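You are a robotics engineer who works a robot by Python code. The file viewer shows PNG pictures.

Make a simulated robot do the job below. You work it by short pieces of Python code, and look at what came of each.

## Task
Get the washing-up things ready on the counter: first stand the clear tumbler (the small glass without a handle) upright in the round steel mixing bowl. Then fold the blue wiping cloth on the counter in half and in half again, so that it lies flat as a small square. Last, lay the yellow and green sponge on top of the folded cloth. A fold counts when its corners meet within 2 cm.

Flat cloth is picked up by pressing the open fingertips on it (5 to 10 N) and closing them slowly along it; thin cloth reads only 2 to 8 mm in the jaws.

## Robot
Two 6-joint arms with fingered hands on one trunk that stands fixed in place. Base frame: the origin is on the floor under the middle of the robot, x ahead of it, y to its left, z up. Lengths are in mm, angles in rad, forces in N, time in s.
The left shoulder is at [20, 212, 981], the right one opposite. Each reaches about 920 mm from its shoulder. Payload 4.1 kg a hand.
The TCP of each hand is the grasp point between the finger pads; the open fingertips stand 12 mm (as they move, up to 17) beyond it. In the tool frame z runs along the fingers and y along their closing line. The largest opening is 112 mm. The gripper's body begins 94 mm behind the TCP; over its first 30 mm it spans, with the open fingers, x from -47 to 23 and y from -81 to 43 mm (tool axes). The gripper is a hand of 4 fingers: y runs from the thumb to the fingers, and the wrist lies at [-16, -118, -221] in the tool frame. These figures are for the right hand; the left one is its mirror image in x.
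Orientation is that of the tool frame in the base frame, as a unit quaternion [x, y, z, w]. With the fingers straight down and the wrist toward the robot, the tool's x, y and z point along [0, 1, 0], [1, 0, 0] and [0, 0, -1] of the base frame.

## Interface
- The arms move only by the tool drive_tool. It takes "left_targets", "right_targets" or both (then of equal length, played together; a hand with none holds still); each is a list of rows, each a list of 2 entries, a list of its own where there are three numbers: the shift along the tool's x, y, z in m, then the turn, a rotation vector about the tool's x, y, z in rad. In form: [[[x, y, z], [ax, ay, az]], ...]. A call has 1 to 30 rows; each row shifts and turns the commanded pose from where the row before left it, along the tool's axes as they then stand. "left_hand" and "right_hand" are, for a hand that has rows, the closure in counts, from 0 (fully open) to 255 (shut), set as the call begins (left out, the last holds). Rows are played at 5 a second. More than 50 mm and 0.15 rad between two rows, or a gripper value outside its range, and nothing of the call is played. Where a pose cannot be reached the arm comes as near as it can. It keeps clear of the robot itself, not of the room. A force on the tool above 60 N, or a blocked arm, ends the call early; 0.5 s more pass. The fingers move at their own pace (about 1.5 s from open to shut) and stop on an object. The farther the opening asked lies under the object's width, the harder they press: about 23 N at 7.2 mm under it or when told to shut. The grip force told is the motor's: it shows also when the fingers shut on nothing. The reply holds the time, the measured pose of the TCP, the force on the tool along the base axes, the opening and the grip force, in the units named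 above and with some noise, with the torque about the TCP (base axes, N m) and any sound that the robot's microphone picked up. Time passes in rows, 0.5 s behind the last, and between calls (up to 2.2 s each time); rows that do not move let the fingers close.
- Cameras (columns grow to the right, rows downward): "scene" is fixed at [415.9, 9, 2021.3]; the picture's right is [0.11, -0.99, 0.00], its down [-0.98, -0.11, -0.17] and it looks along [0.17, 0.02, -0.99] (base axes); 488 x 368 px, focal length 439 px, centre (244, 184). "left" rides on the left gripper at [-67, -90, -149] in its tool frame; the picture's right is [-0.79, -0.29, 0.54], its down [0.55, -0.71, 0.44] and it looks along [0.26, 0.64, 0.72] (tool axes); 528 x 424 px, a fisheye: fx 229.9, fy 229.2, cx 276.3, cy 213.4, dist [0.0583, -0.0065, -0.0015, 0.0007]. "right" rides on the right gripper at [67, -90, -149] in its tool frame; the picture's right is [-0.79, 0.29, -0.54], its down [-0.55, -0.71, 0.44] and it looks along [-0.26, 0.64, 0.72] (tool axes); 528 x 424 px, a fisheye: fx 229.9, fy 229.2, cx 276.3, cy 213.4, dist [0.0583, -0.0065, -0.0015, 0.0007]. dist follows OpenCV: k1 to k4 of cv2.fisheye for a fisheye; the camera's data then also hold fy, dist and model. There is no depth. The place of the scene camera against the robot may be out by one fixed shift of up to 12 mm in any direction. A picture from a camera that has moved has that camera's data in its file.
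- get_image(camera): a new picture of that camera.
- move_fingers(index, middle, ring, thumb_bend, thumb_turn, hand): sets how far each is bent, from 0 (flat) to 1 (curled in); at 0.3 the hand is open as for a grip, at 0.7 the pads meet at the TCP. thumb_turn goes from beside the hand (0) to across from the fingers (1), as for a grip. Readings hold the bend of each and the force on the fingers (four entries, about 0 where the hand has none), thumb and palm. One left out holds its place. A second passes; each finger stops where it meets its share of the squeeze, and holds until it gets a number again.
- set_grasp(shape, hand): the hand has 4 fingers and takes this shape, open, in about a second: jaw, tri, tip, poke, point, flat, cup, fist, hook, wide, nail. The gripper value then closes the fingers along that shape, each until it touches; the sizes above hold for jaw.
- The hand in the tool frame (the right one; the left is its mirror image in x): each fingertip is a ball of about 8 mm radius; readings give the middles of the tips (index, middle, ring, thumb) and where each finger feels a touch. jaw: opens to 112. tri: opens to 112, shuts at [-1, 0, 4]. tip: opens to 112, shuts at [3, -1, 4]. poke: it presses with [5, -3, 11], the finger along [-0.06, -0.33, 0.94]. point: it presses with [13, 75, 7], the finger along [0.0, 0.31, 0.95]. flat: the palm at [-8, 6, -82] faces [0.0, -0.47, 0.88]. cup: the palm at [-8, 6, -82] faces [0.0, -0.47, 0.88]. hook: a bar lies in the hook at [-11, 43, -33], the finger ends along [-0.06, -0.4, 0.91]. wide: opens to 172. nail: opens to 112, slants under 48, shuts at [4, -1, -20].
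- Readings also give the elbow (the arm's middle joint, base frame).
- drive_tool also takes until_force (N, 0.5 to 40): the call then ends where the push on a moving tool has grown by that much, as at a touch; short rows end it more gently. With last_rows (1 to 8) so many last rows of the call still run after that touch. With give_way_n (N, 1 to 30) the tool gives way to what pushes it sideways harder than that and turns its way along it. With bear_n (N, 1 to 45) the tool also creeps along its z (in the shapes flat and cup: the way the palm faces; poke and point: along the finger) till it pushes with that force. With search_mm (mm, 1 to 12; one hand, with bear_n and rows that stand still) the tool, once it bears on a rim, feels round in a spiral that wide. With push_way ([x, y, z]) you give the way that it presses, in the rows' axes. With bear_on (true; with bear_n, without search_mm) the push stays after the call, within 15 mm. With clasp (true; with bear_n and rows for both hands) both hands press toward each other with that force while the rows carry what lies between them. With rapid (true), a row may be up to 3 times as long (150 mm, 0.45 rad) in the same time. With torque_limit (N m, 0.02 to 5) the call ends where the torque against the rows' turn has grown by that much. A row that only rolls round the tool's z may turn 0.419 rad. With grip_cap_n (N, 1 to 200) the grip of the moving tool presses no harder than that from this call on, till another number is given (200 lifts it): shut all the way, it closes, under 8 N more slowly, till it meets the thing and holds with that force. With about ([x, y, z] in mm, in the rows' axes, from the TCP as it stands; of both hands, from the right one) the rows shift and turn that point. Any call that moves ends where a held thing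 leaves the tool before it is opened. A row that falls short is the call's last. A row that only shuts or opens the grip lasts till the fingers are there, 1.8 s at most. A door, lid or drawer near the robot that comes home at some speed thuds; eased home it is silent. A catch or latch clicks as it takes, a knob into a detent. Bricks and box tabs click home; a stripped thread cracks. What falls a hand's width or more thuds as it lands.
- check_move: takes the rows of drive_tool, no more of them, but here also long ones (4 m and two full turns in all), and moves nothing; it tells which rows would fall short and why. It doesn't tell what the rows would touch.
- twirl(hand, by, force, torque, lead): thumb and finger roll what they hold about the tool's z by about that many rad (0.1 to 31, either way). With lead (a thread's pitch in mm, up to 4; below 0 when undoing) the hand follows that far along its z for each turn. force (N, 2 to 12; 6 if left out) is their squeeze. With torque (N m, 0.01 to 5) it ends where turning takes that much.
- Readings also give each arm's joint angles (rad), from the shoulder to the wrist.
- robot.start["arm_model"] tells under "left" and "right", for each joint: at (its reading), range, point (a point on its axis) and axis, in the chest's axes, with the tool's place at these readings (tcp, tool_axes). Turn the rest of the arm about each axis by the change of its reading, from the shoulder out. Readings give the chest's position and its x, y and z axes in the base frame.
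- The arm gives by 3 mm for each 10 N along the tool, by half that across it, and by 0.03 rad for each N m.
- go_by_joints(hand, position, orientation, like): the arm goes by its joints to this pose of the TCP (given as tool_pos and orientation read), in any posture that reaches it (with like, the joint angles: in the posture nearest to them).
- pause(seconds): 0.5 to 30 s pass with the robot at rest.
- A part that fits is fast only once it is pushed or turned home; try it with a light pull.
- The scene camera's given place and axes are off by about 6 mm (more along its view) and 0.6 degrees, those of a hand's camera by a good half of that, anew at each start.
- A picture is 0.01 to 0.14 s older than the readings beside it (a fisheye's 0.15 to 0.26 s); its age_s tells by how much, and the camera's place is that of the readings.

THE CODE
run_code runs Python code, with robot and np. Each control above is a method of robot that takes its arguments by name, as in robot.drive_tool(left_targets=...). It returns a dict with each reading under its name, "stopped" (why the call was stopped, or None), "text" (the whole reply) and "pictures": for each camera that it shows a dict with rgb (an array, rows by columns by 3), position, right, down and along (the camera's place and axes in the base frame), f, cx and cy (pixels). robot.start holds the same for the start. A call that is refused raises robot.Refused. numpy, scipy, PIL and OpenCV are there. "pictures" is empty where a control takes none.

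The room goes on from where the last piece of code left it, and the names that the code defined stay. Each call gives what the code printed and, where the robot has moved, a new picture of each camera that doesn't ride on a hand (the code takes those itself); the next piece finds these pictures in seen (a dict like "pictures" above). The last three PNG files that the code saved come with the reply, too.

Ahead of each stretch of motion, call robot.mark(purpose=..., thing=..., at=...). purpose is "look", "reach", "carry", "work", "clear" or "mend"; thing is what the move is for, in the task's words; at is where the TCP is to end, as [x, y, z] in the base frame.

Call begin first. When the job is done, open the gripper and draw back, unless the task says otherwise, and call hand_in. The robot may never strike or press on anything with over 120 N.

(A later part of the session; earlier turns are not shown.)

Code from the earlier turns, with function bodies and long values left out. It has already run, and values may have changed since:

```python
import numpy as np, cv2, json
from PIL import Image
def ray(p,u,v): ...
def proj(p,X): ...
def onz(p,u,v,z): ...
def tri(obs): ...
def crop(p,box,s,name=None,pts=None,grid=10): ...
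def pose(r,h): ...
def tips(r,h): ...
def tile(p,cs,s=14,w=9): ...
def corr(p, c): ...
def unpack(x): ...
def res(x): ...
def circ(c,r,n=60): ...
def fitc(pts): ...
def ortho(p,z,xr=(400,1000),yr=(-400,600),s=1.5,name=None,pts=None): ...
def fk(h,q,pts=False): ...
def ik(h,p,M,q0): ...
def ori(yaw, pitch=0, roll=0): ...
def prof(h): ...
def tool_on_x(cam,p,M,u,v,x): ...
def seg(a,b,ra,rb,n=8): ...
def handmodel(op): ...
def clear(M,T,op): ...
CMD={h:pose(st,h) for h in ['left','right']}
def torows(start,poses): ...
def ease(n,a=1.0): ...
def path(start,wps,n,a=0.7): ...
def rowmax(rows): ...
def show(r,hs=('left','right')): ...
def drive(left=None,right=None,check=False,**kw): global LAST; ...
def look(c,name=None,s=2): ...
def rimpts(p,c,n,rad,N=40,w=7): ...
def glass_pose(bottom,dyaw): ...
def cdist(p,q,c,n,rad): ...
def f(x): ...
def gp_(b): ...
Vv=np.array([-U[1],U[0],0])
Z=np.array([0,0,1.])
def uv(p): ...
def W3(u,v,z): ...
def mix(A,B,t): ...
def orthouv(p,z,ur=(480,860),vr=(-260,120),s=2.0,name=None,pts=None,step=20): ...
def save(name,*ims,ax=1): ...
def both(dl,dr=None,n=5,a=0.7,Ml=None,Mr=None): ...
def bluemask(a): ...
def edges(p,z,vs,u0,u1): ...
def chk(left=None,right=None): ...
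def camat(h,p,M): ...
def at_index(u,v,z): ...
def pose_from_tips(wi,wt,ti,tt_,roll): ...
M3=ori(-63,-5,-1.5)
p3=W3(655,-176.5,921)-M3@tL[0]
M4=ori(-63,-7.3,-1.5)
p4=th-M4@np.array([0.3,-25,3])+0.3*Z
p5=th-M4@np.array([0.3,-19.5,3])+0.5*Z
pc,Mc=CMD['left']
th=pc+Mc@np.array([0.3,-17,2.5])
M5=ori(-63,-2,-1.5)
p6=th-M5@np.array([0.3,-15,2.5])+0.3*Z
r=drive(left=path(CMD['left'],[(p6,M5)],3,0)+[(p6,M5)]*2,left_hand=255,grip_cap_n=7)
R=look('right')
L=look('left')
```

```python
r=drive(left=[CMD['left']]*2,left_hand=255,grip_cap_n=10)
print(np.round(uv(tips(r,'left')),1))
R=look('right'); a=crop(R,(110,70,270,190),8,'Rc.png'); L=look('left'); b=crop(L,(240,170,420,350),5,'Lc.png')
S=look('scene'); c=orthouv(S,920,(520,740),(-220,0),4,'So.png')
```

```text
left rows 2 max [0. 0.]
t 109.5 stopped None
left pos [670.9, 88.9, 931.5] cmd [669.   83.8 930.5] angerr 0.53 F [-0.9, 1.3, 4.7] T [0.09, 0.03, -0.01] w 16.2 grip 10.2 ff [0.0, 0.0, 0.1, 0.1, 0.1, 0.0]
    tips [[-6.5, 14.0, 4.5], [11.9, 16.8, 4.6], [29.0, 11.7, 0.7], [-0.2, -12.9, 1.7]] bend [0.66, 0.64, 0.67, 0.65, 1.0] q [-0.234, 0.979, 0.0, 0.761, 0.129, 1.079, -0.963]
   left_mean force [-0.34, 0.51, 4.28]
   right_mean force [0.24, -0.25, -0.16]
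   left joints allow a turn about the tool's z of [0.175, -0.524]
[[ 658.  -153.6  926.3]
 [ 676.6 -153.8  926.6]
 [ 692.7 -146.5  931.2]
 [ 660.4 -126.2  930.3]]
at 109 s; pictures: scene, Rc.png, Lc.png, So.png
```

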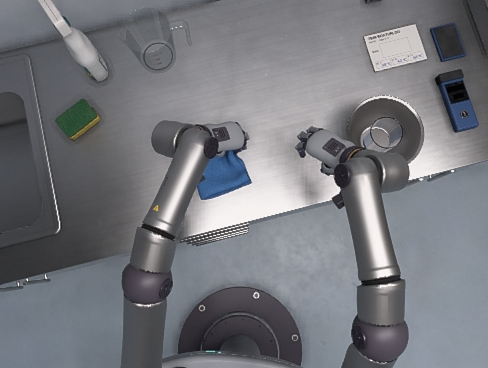

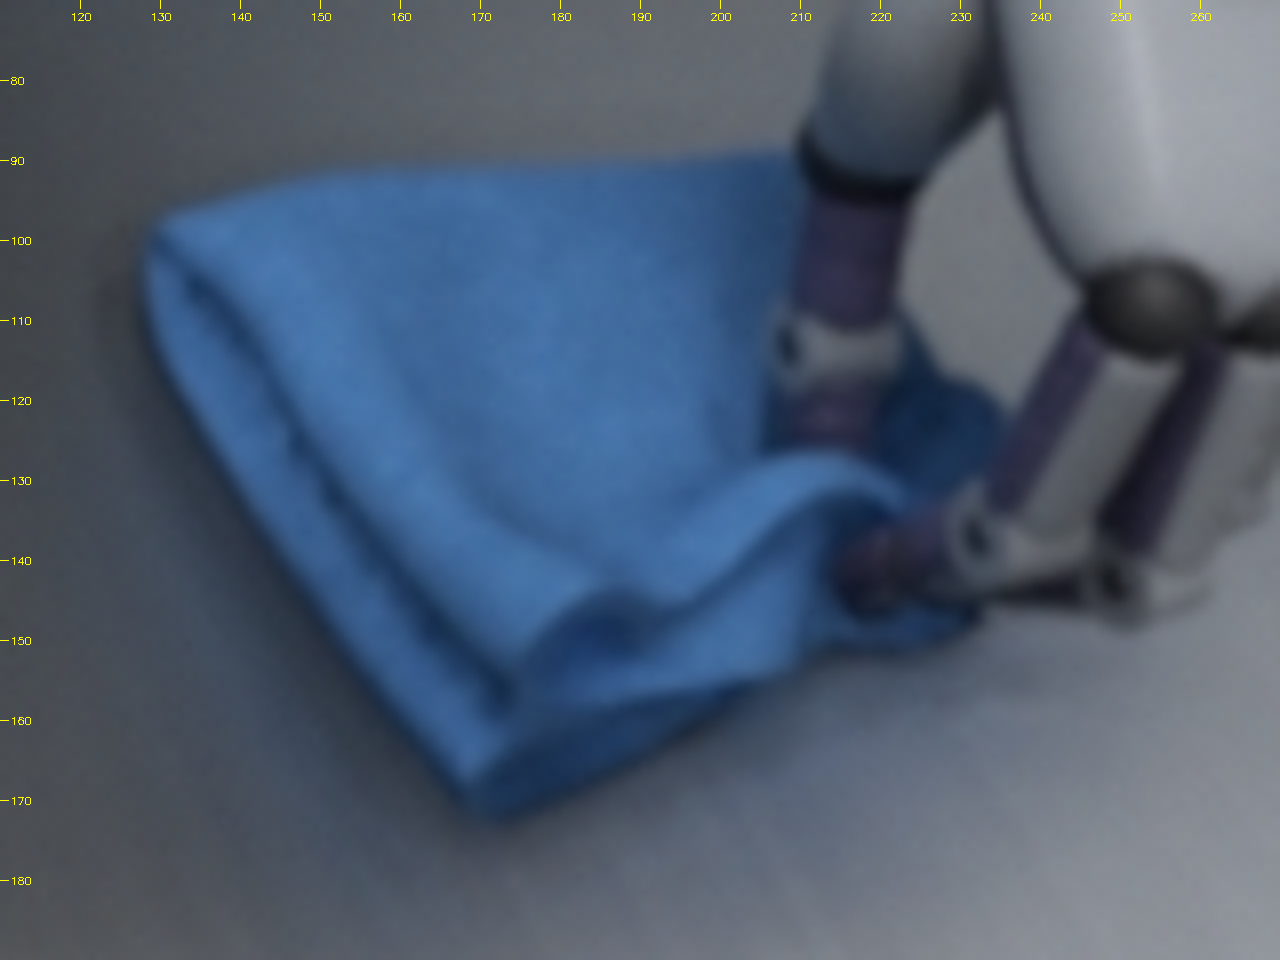

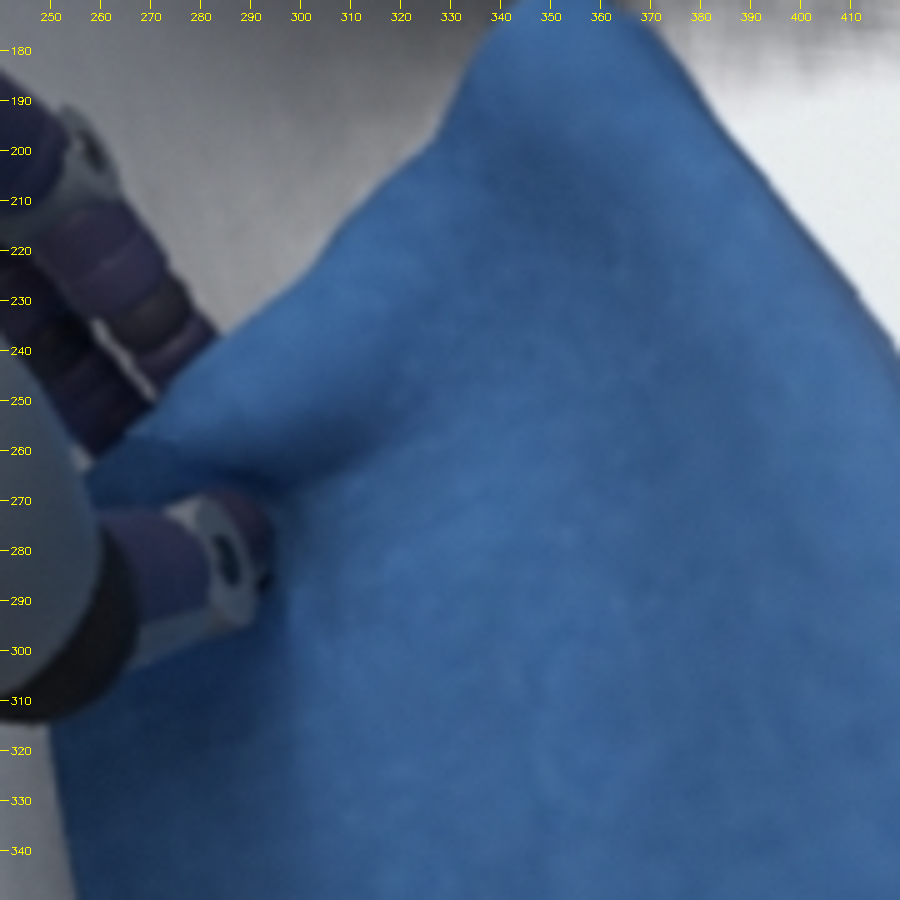

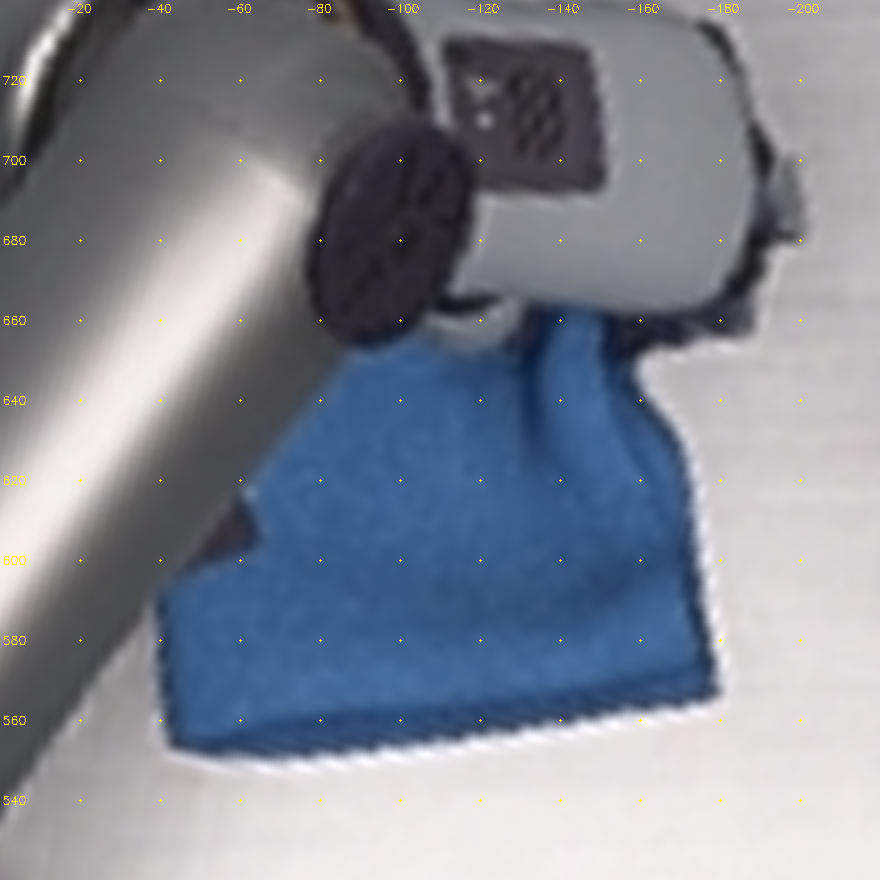

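```python
pin=CMD['left']; pinm=pose(r,'left'); thumb0=uv(tips(r,'left'))[3]
Mu1=ori(-62,1,-2); Mu2=ori(-58,8,-6)
w1=(W3(659.5,-134,960),Mu1); w2=(W3(663,-100,998),mix(Mu1,Mu2,0.6)); w3=(W3(664,-66,1010),Mu2)
print(chk(left=path(pin,[w1,w2,w3],10)))
r=drive(left=path(pin,[w1],4))
print(np.round(uv(tips(r,'left')),1))
R=look('right'); a=crop(R,(110,60,270,190),8,'Rc.png'); L=look('left'); b=crop(L,(240,150,490,424),4,'Lc.png')
```

```text
every row is in reach
left fingertips at the last pose, as now bent (base frame): [[651.0, 146.0, 1006.0], [667.0, 153.0, 1008.0], [679.0, 167.0, 1012.0], [642.0, 172.0, 1005.0]]
left rows 4 max [9.96 0.02]
t 110.8 stopped None
left pos [666.4, 96.3, 958.2] cmd [666.6  92.7 960. ] angerr 0.41 F [-0.3, 0.1, -0.8] T [0.04, 0.03, 0.0] w 14.7 grip 10.1 ff [0.0, 0.1, 0.1, 0.1, 0.1, 0.1]
    tips [[-6.2, 12.7, 3.7], [10.9, 14.7, 4.5], [29.1, 10.3, 0.7], [0.7, -11.5, 2.0]] bend [0.67, 0.65, 0.68, 0.66, 1.0] q [-0.223, 0.915, 0.0, 0.798, 0.169, 1.068, -0.977]
   left joints allow a turn about the tool's z of [0.175, -0.524]
[[ 656.5 -144.1  954.5]
 [ 673.8 -143.4  954.3]
 [ 690.9 -136.2  958.6]
 [ 659.5 -119.1  956.1]]
at 111 s; pictures: scene, Rc.png, Lc.png
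```

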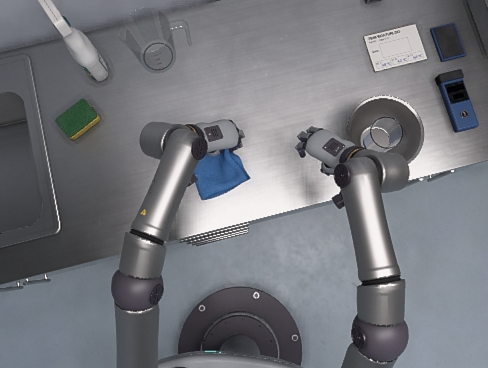

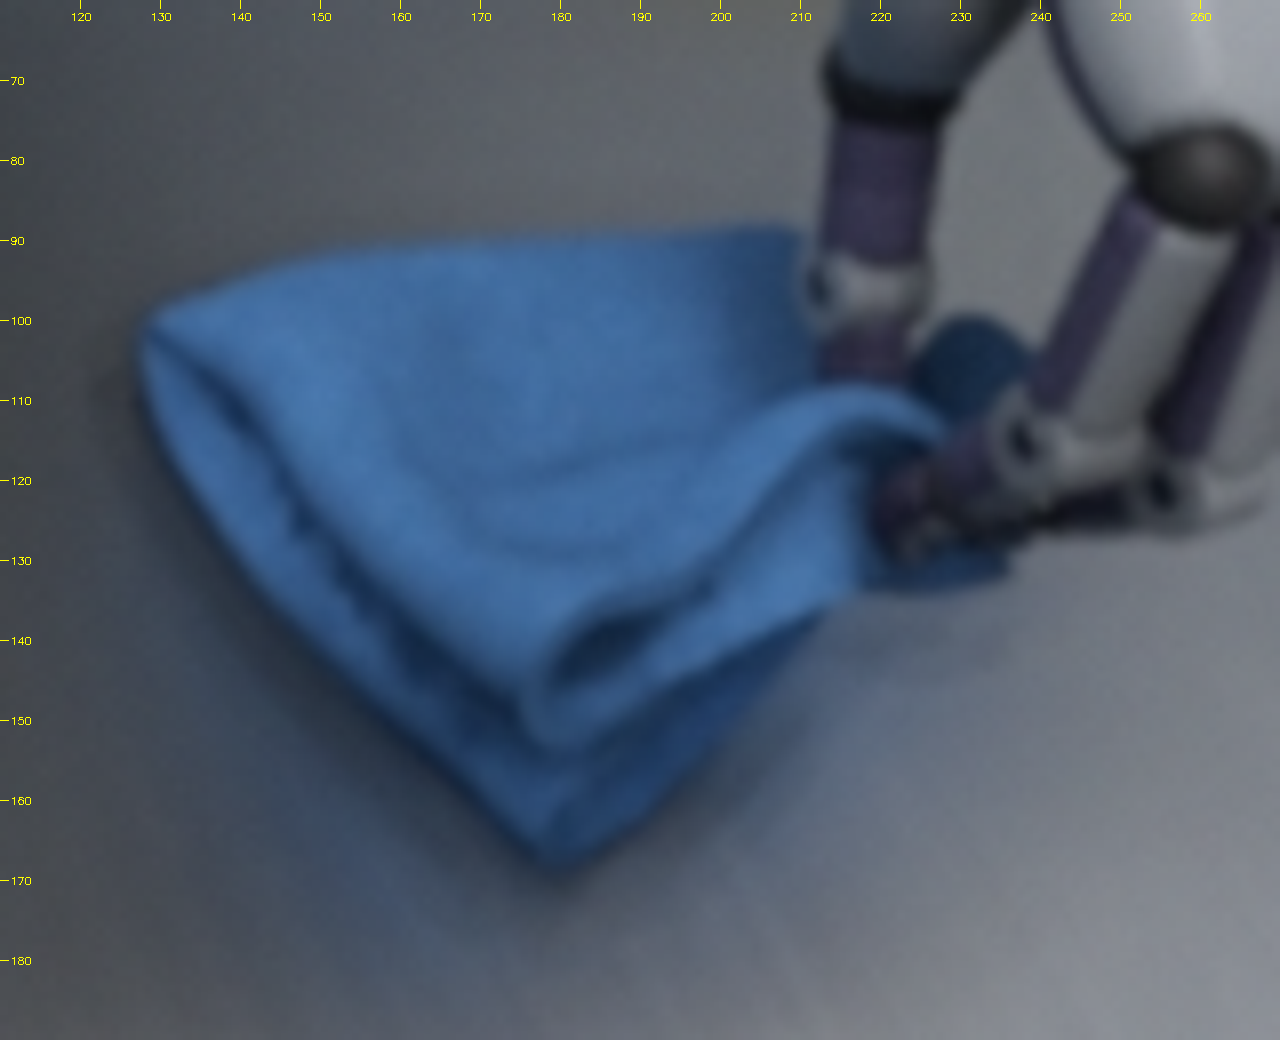

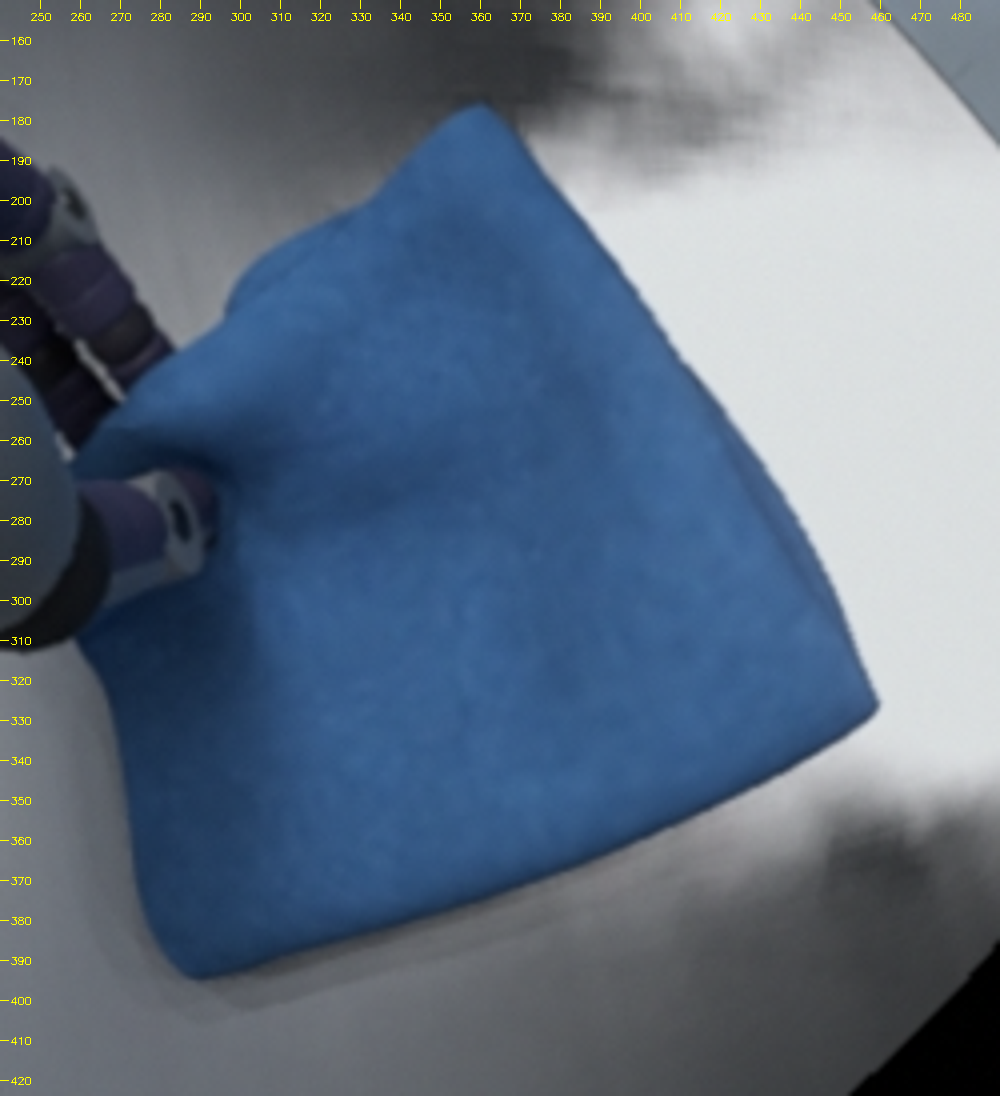

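```python
M6=ori(-63,0,-1.5)
p7=W3(659.5,-140.5,939)
robot.mark(purpose='mend',thing='blue wiping cloth',at=[float(x) for x in p7])
r=drive(left=path(CMD['left'],[(p7,M6)],3))
print(np.round(uv(tips(r,'left')),1))
R0=look('right'); a0=crop(R0,(150,95,260,180),8)
r=drive(left=[CMD['left']]*1,left_hand=203)
print(np.round(uv(tips(r,'left')),1))
R=look('right'); a=crop(R,(150,95,260,180),8); save('Rc.png',a0,a); L=look('left'); b=crop(L,(240,150,490,424),4,'Lc.png')
```

```text
left rows 3 max [9.89 0.01]
t 111.8 stopped None
left pos [669.3, 89.1, 938.8] cmd [668.7  86.5 939. ] angerr 0.56 F [0.5, 0.1, 1.1] T [0.01, 0.01, 0.03] w 14.6 grip 10.1 ff [0.1, 0.0, 0.1, 0.0, 0.0, 0.0]
    tips [[-6.2, 12.7, 3.7], [10.9, 14.7, 4.5], [29.2, 9.7, 0.9], [0.7, -11.5, 2.0]] bend [0.67, 0.65, 0.69, 0.66, 1.0] q [-0.222, 0.949, 0.0, 0.792, 0.171, 1.056, -0.993]
   left joints allow a turn about the tool's z of [0.175, -0.524]
[[ 656.7 -151.7  934.9]
 [ 673.9 -151.3  934.6]
 [ 691.2 -143.7  938.7]
 [ 660.  -126.8  936.8]]
left rows 1 max [0. 0.]
t 113.0 stopped None
left pos [669.3, 89.0, 938.9] cmd [668.7  86.5 939. ] angerr 0.56 F [1.2, -1.1, 0.8] T [0.0, 0.03, 0.02] w 23.3 grip 0.0 ff [0.1, 0.1, 0.0, 0.0, 0.0, 0.0]
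    tips [[-8.0, 18.6, 4.5], [11.0, 19.9, 3.1], [30.0, 19.4, 0.4], [-0.8, -21.9, 3.5]] bend [0.62, 0.62, 0.62, 0.61, 1.0] q [-0.222, 0.949, 0.0, 0.792, 0.171, 1.054, -0.993]
   left_mean force [0.53, -0.39, 0.8]
   right_mean force [0.05, 0.1, 0.22]
   left joints allow a turn about the tool's z of [0.175, -0.524]
[[ 655.7 -157.9  934.2]
 [ 674.7 -156.5  936.1]
 [ 693.3 -153.3  939.4]
 [ 657.1 -116.8  935.4]]
at 113 s; pictures: scene, Rc.png, Lc.png
```

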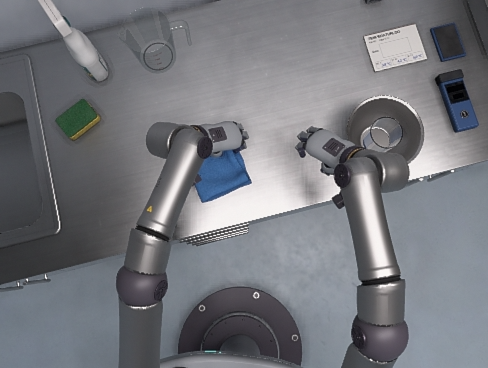

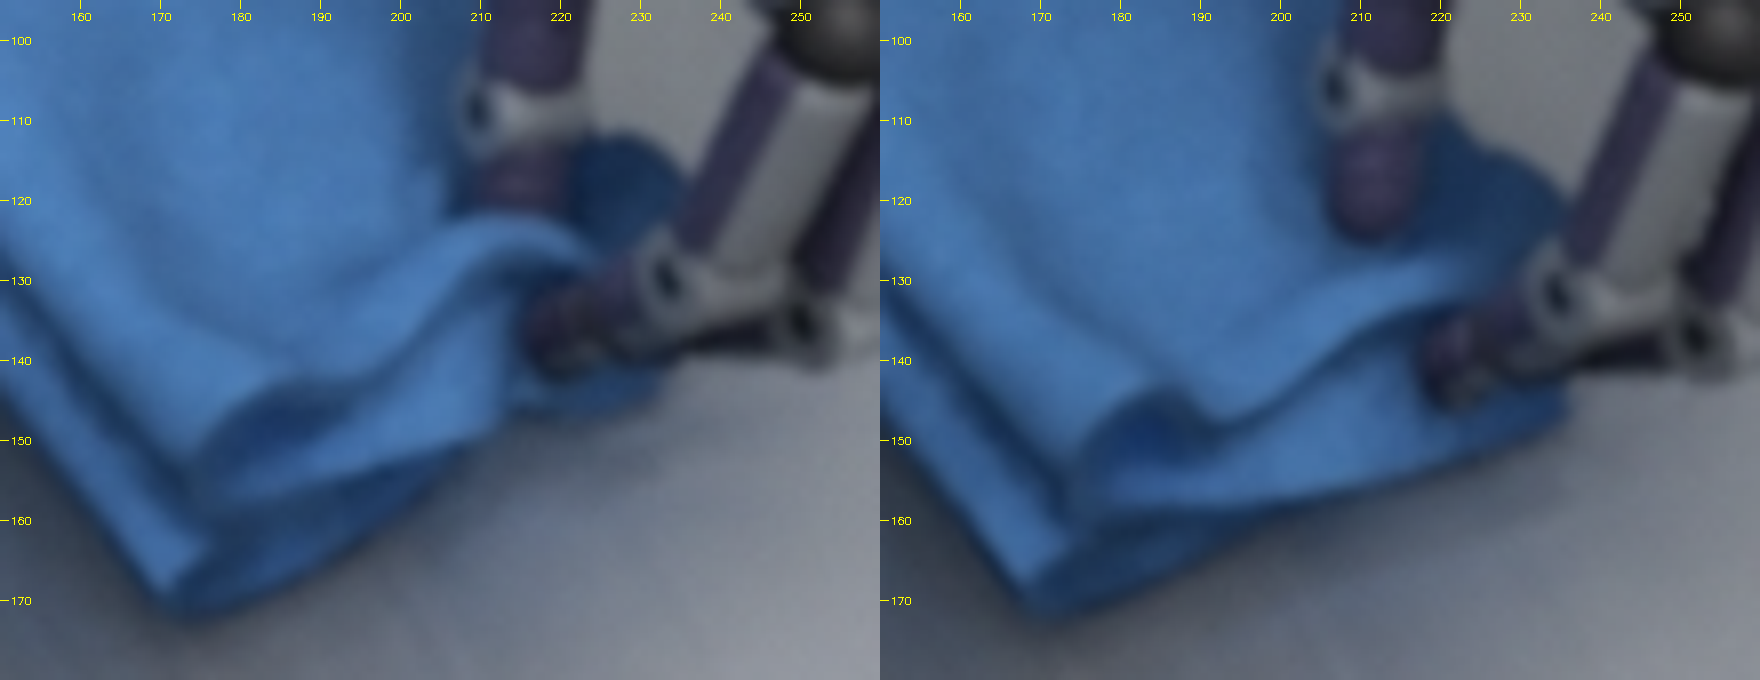

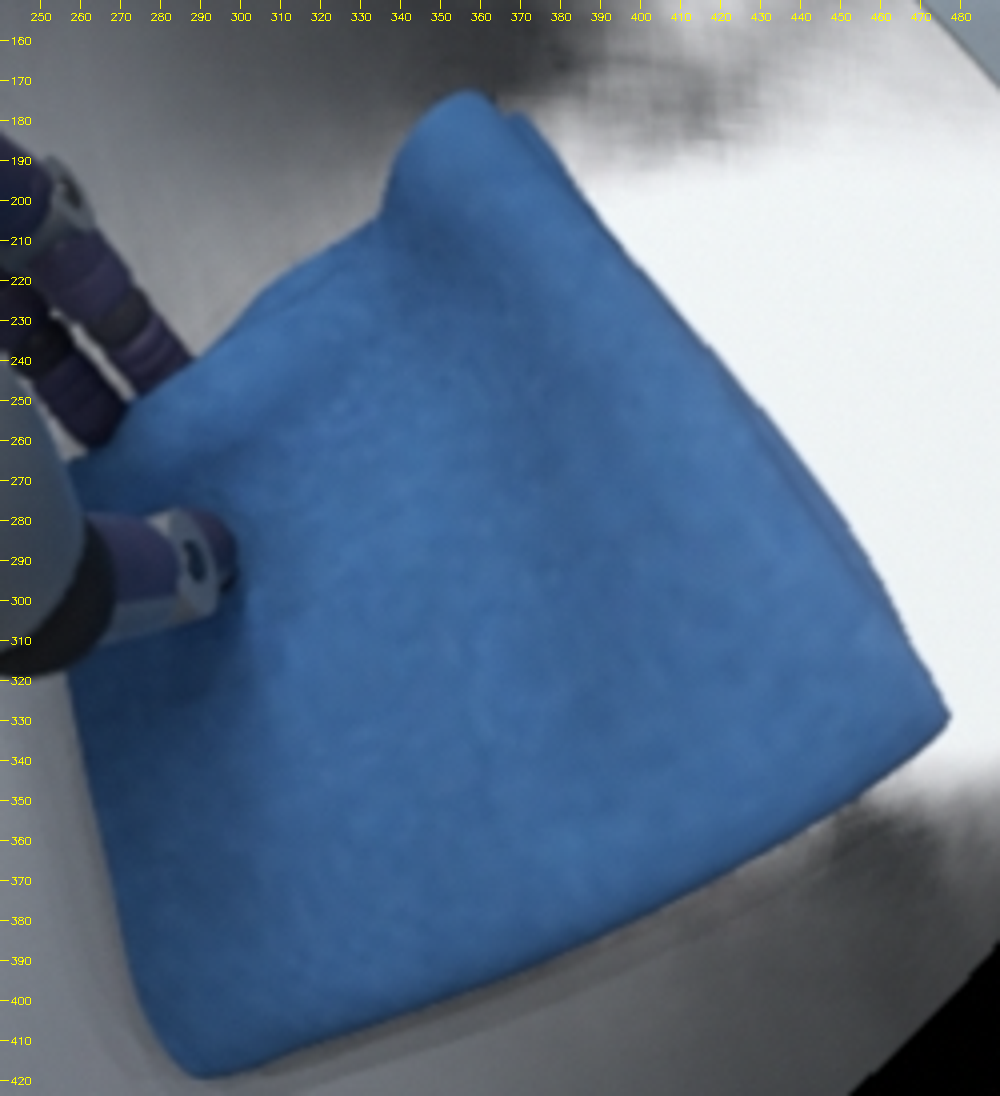

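```python
S=look('scene')
c=orthouv(S,920,(520,740),(-220,0),4)
d=orthouv(R,920,(520,740),(-220,0),4)
save('So.png',c,d)
for px in [(236,148),(225,151.5),(215,154.5),(200,157.5),(180,158.5),(169,172),(190,163.5)]:
    print(px,[np.round(uv(onz(R,*px,z))[:2],1) for z in (914,918,922,926)])
print(uv(R['position']),uv(L['position']))
# average several pictures for less noise
def avg(c,n=6):
    ps=[look(c) for i in range(n)]; p=dict(ps[-1]); p['rgb']=np.clip(np.mean([q['rgb'].astype(float) for q in ps],0),0,255).astype(np.uint8); return p
Ra=avg('right')
a=crop(Ra,(160,100,250,180),12); a=np.clip((a/255.)**0.7*300,0,255).astype(np.uint8); Image.fromarray(a).save('Rc.png')
```

```text
(236, 148) [array([ 690.8, -162.3]), array([ 687., -165.]), array([ 683.2, -167.6]), array([ 679.4, -170.3])]
(225, 151.5) [array([ 667.4, -165.1]), array([ 664. , -167.7]), array([ 660.6, -170.3]), array([ 657.2, -172.9])]
(215, 154.5) [array([ 648. , -166.9]), array([ 644.9, -169.5]), array([ 641.8, -172.1]), array([ 638.7, -174.6])]
(200, 157.5) [array([ 622.4, -166.8]), array([ 619.7, -169.3]), array([ 617. , -171.9]), array([ 614.3, -174.5])]
(180, 158.5) [array([ 593.4, -161.5]), array([ 591.2, -164.1]), array([ 589. , -166.8]), array([ 586.8, -169.5])]
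(169, 172) [array([ 570.3, -177.8]), array([ 568.4, -180.2]), array([ 566.6, -182.6]), array([ 564.8, -185. ])]
(190, 163.5) [array([ 603.5, -172.8]), array([ 601.1, -175.3]), array([ 598.7, -177.7]), array([ 596.4, -180.2])]
[ 458.7  -323.69 1157.37] [ 577.34  -60.37 1086.29]
at 113 s; pictures: So.png, Rc.png
```

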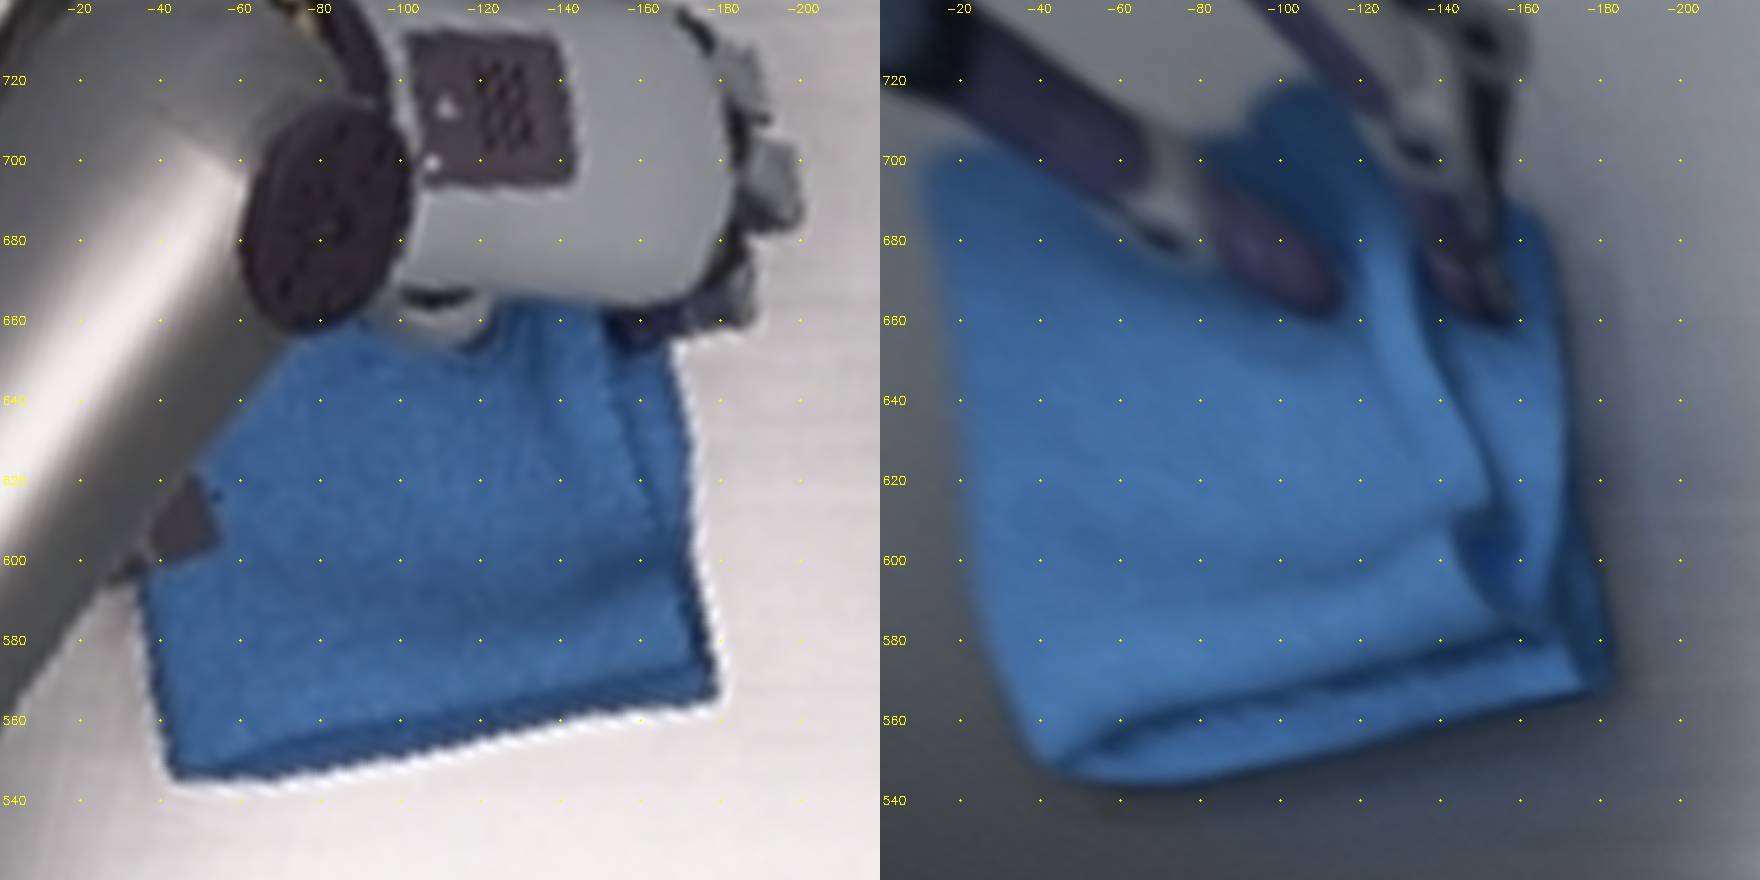

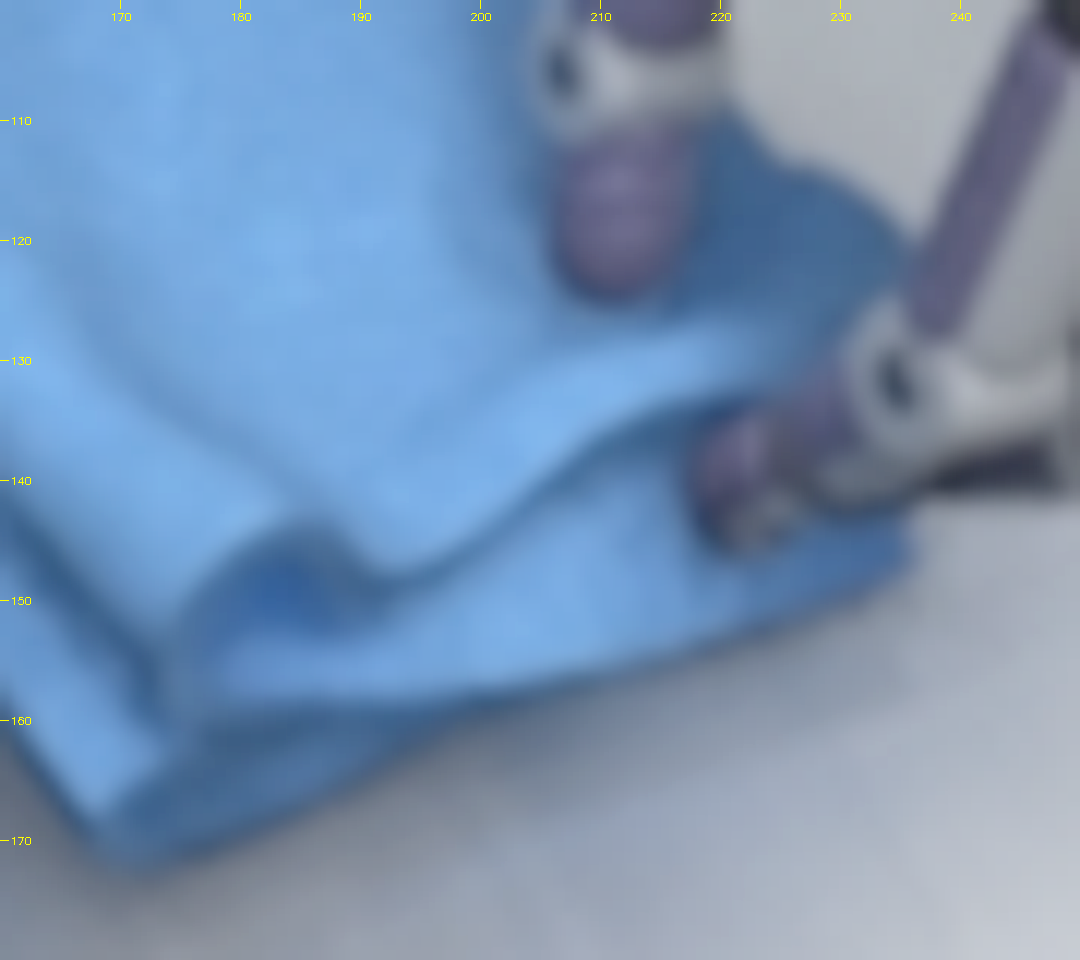

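```python
La=avg('left')
c=orthouv(La,920,(520,740),(-220,0),4)
c=np.clip((c/255.)**0.7*280,0,255).astype(np.uint8)
d=orthouv(Ra,935,(520,740),(-220,0),4); d=np.clip((d/255.)**0.7*280,0,255).astype(np.uint8)
save('So.png',c,d)
# crease far end & kink
print(tri([(La,290,419),(Ra,200.5,85)]))
a=crop(Ra,(110,70,270,190),8,'Rc.png')
```

```text
(array([655.19, 211.95, 923.88]), [array([-2.3, -0.2]), array([-0.9,  0.2])])
at 113 s; pictures: So.png, Rc.png
```

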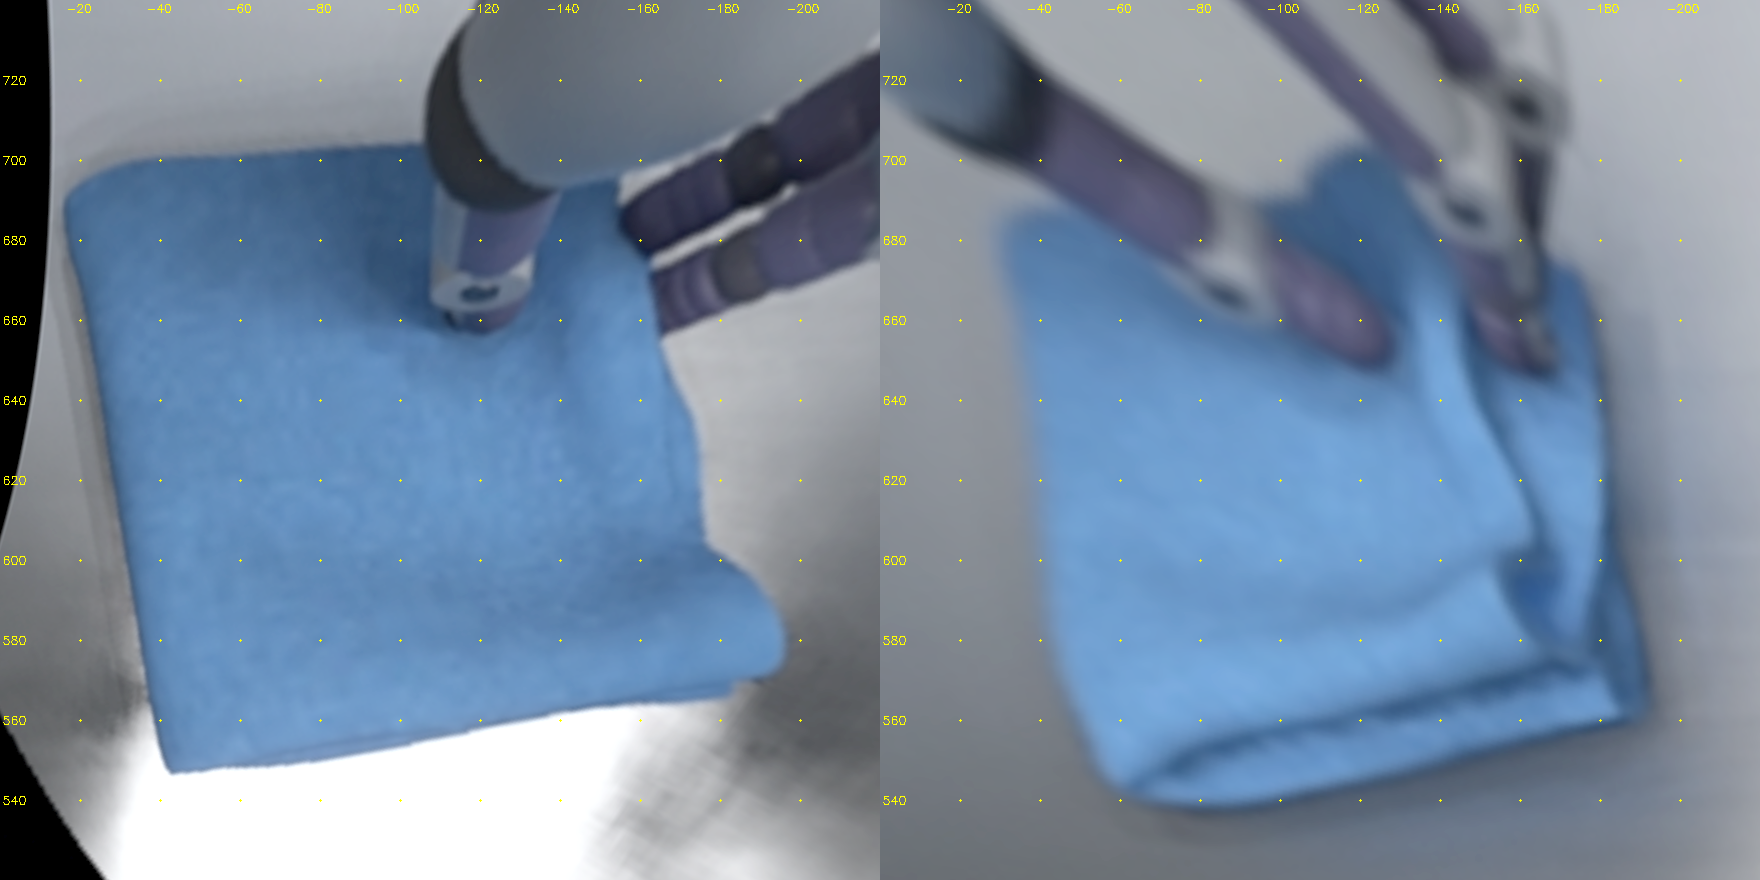

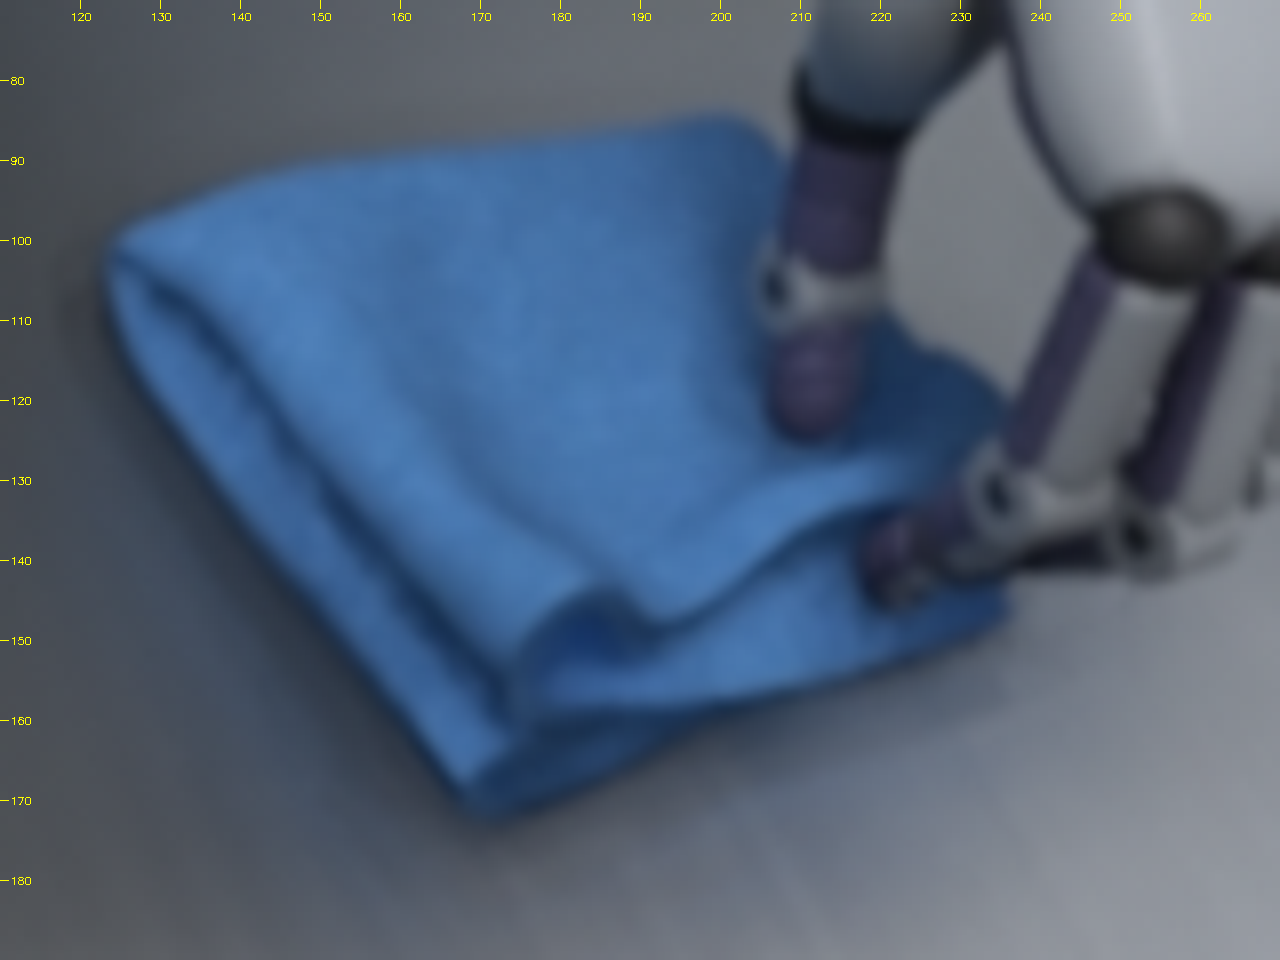

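```python
M7=ori(-63,-7,-1.5)
p8=W3(661,-152,936.5)
robot.mark(purpose='mend',thing='blue wiping cloth',at=[float(x) for x in p8])
print(chk(left=path(CMD['left'],[(p8,M7)],3)))
r=drive(left=path(CMD['left'],[(p8,M7)],3))
print(np.round(uv(tips(r,'left')),1))
Ra=avg('right',4); La=avg('left',4); S=look('scene')
a=crop(Ra,(110,70,270,190),8,'Rc.png')
c=orthouv(La,920,(520,740),(-220,0),4); d=orthouv(Ra,918,(520,740),(-220,0),4); save('So.png',c,d)
```

```text
every row is in reach
left fingertips at the last pose, as now bent (base frame): [[676.0, 60.0, 928.0], [694.0, 67.0, 929.0], [711.0, 76.0, 934.0], [665.0, 99.0, 935.0]]
left rows 3 max [5.34 0.06]
t 114.0 stopped None
left pos [674.3, 81.2, 935.5] cmd [674.   76.2 936.5] angerr 0.47 F [-1.0, 0.3, 0.6] T [0.02, -0.03, -0.03] w 22.5 grip 0.1 ff [0.0, 0.0, 0.0, 0.0, 0.0, 0.0]
    tips [[-8.0, 18.6, 4.5], [11.0, 19.9, 3.1], [30.0, 19.4, 0.4], [-0.4, -20.9, 2.8]] bend [0.62, 0.62, 0.62, 0.62, 1.0] q [-0.271, 1.086, 0.0, 0.529, 0.045, 1.25, -0.89]
   left joints allow a turn about the tool's z of [0.0, -2.094]
[[ 657.7 -166.2  928.6]
 [ 676.7 -165.1  930.4]
 [ 695.4 -162.4  933.7]
 [ 659.8 -126.5  935.2]]
at 114 s; pictures: scene, Rc.png, So.png
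```

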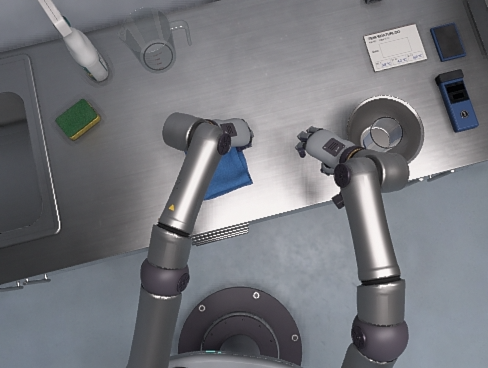

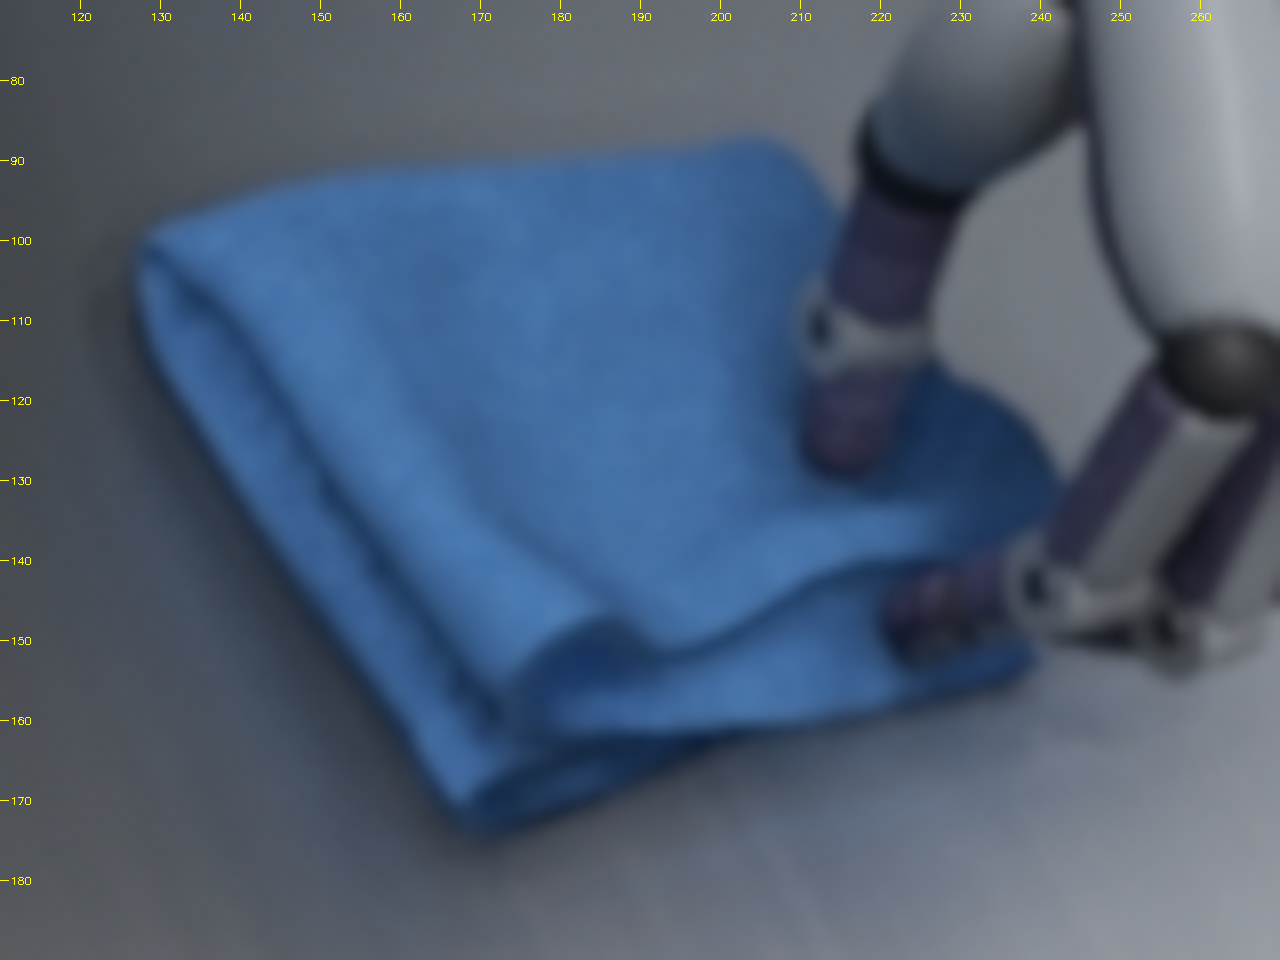

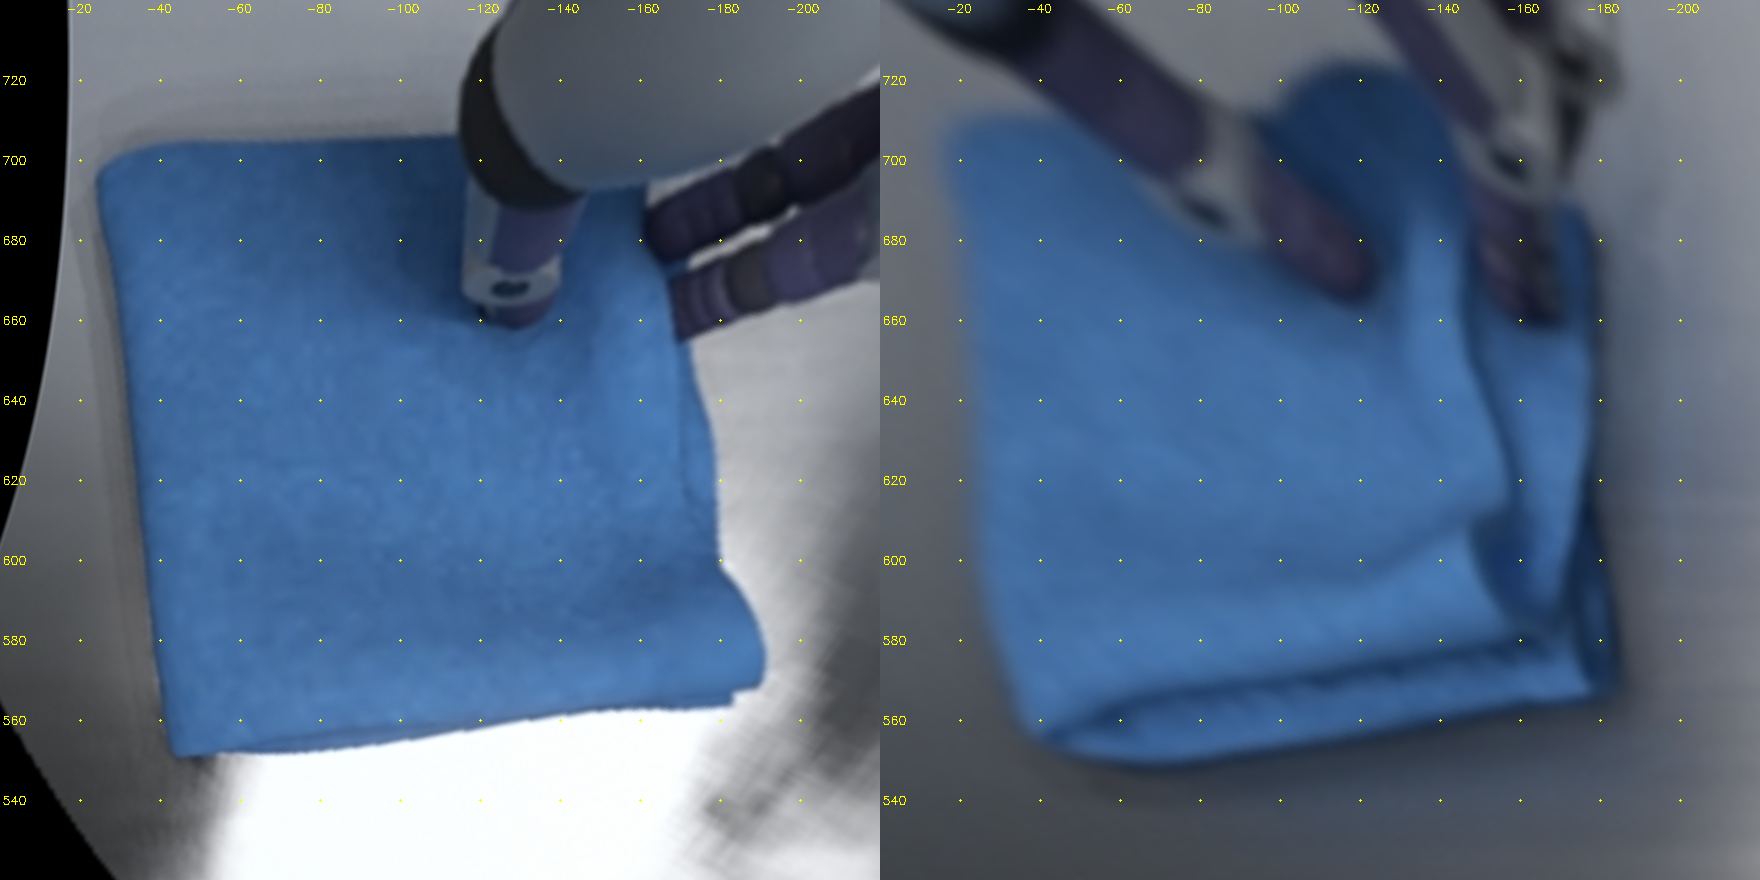

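```python
p9=W3(661,-161,954)
r=drive(left=path(CMD['left'],[(W3(661,-153,950),M7),(p9,M7)],4))
print(np.round(uv(tips(r,'left')),1))
Ra=avg('right',4); La=avg('left',4); S=look('scene')
a=crop(Ra,(110,70,270,190),8,'Rc.png')
c=orthouv(La,920,(520,740),(-220,0),4); d=orthouv(Ra,918,(520,740),(-220,0),4); save('So.png',c,d)
```

```text
left rows 4 max [7. 0.]
t 115.3 stopped None
left pos [677.2, 72.4, 952.5] cmd [676.9  67.7 954. ] angerr 0.52 F [-0.7, 0.1, 0.8] T [-0.03, 0.0, -0.05] w 22.1 grip 0.1 ff [0.1, 0.1, 0.1, 0.0, 0.0, 0.1]
    tips [[-8.0, 18.6, 4.5], [11.0, 19.9, 3.1], [30.0, 19.4, 0.4], [-0.5, -20.3, 4.4]] bend [0.62, 0.62, 0.62, 0.62, 1.0] q [-0.291, 1.155, 0.0, 0.328, 0.038, 1.381, -0.864]
   left joints allow a turn about the tool's z of [0.0, 0.0]
[[ 657.5 -175.5  945.6]
 [ 676.5 -174.4  947.4]
 [ 695.2 -171.7  950.8]
 [ 659.6 -136.2  950.5]]
at 115 s; pictures: scene, Rc.png, So.png
```

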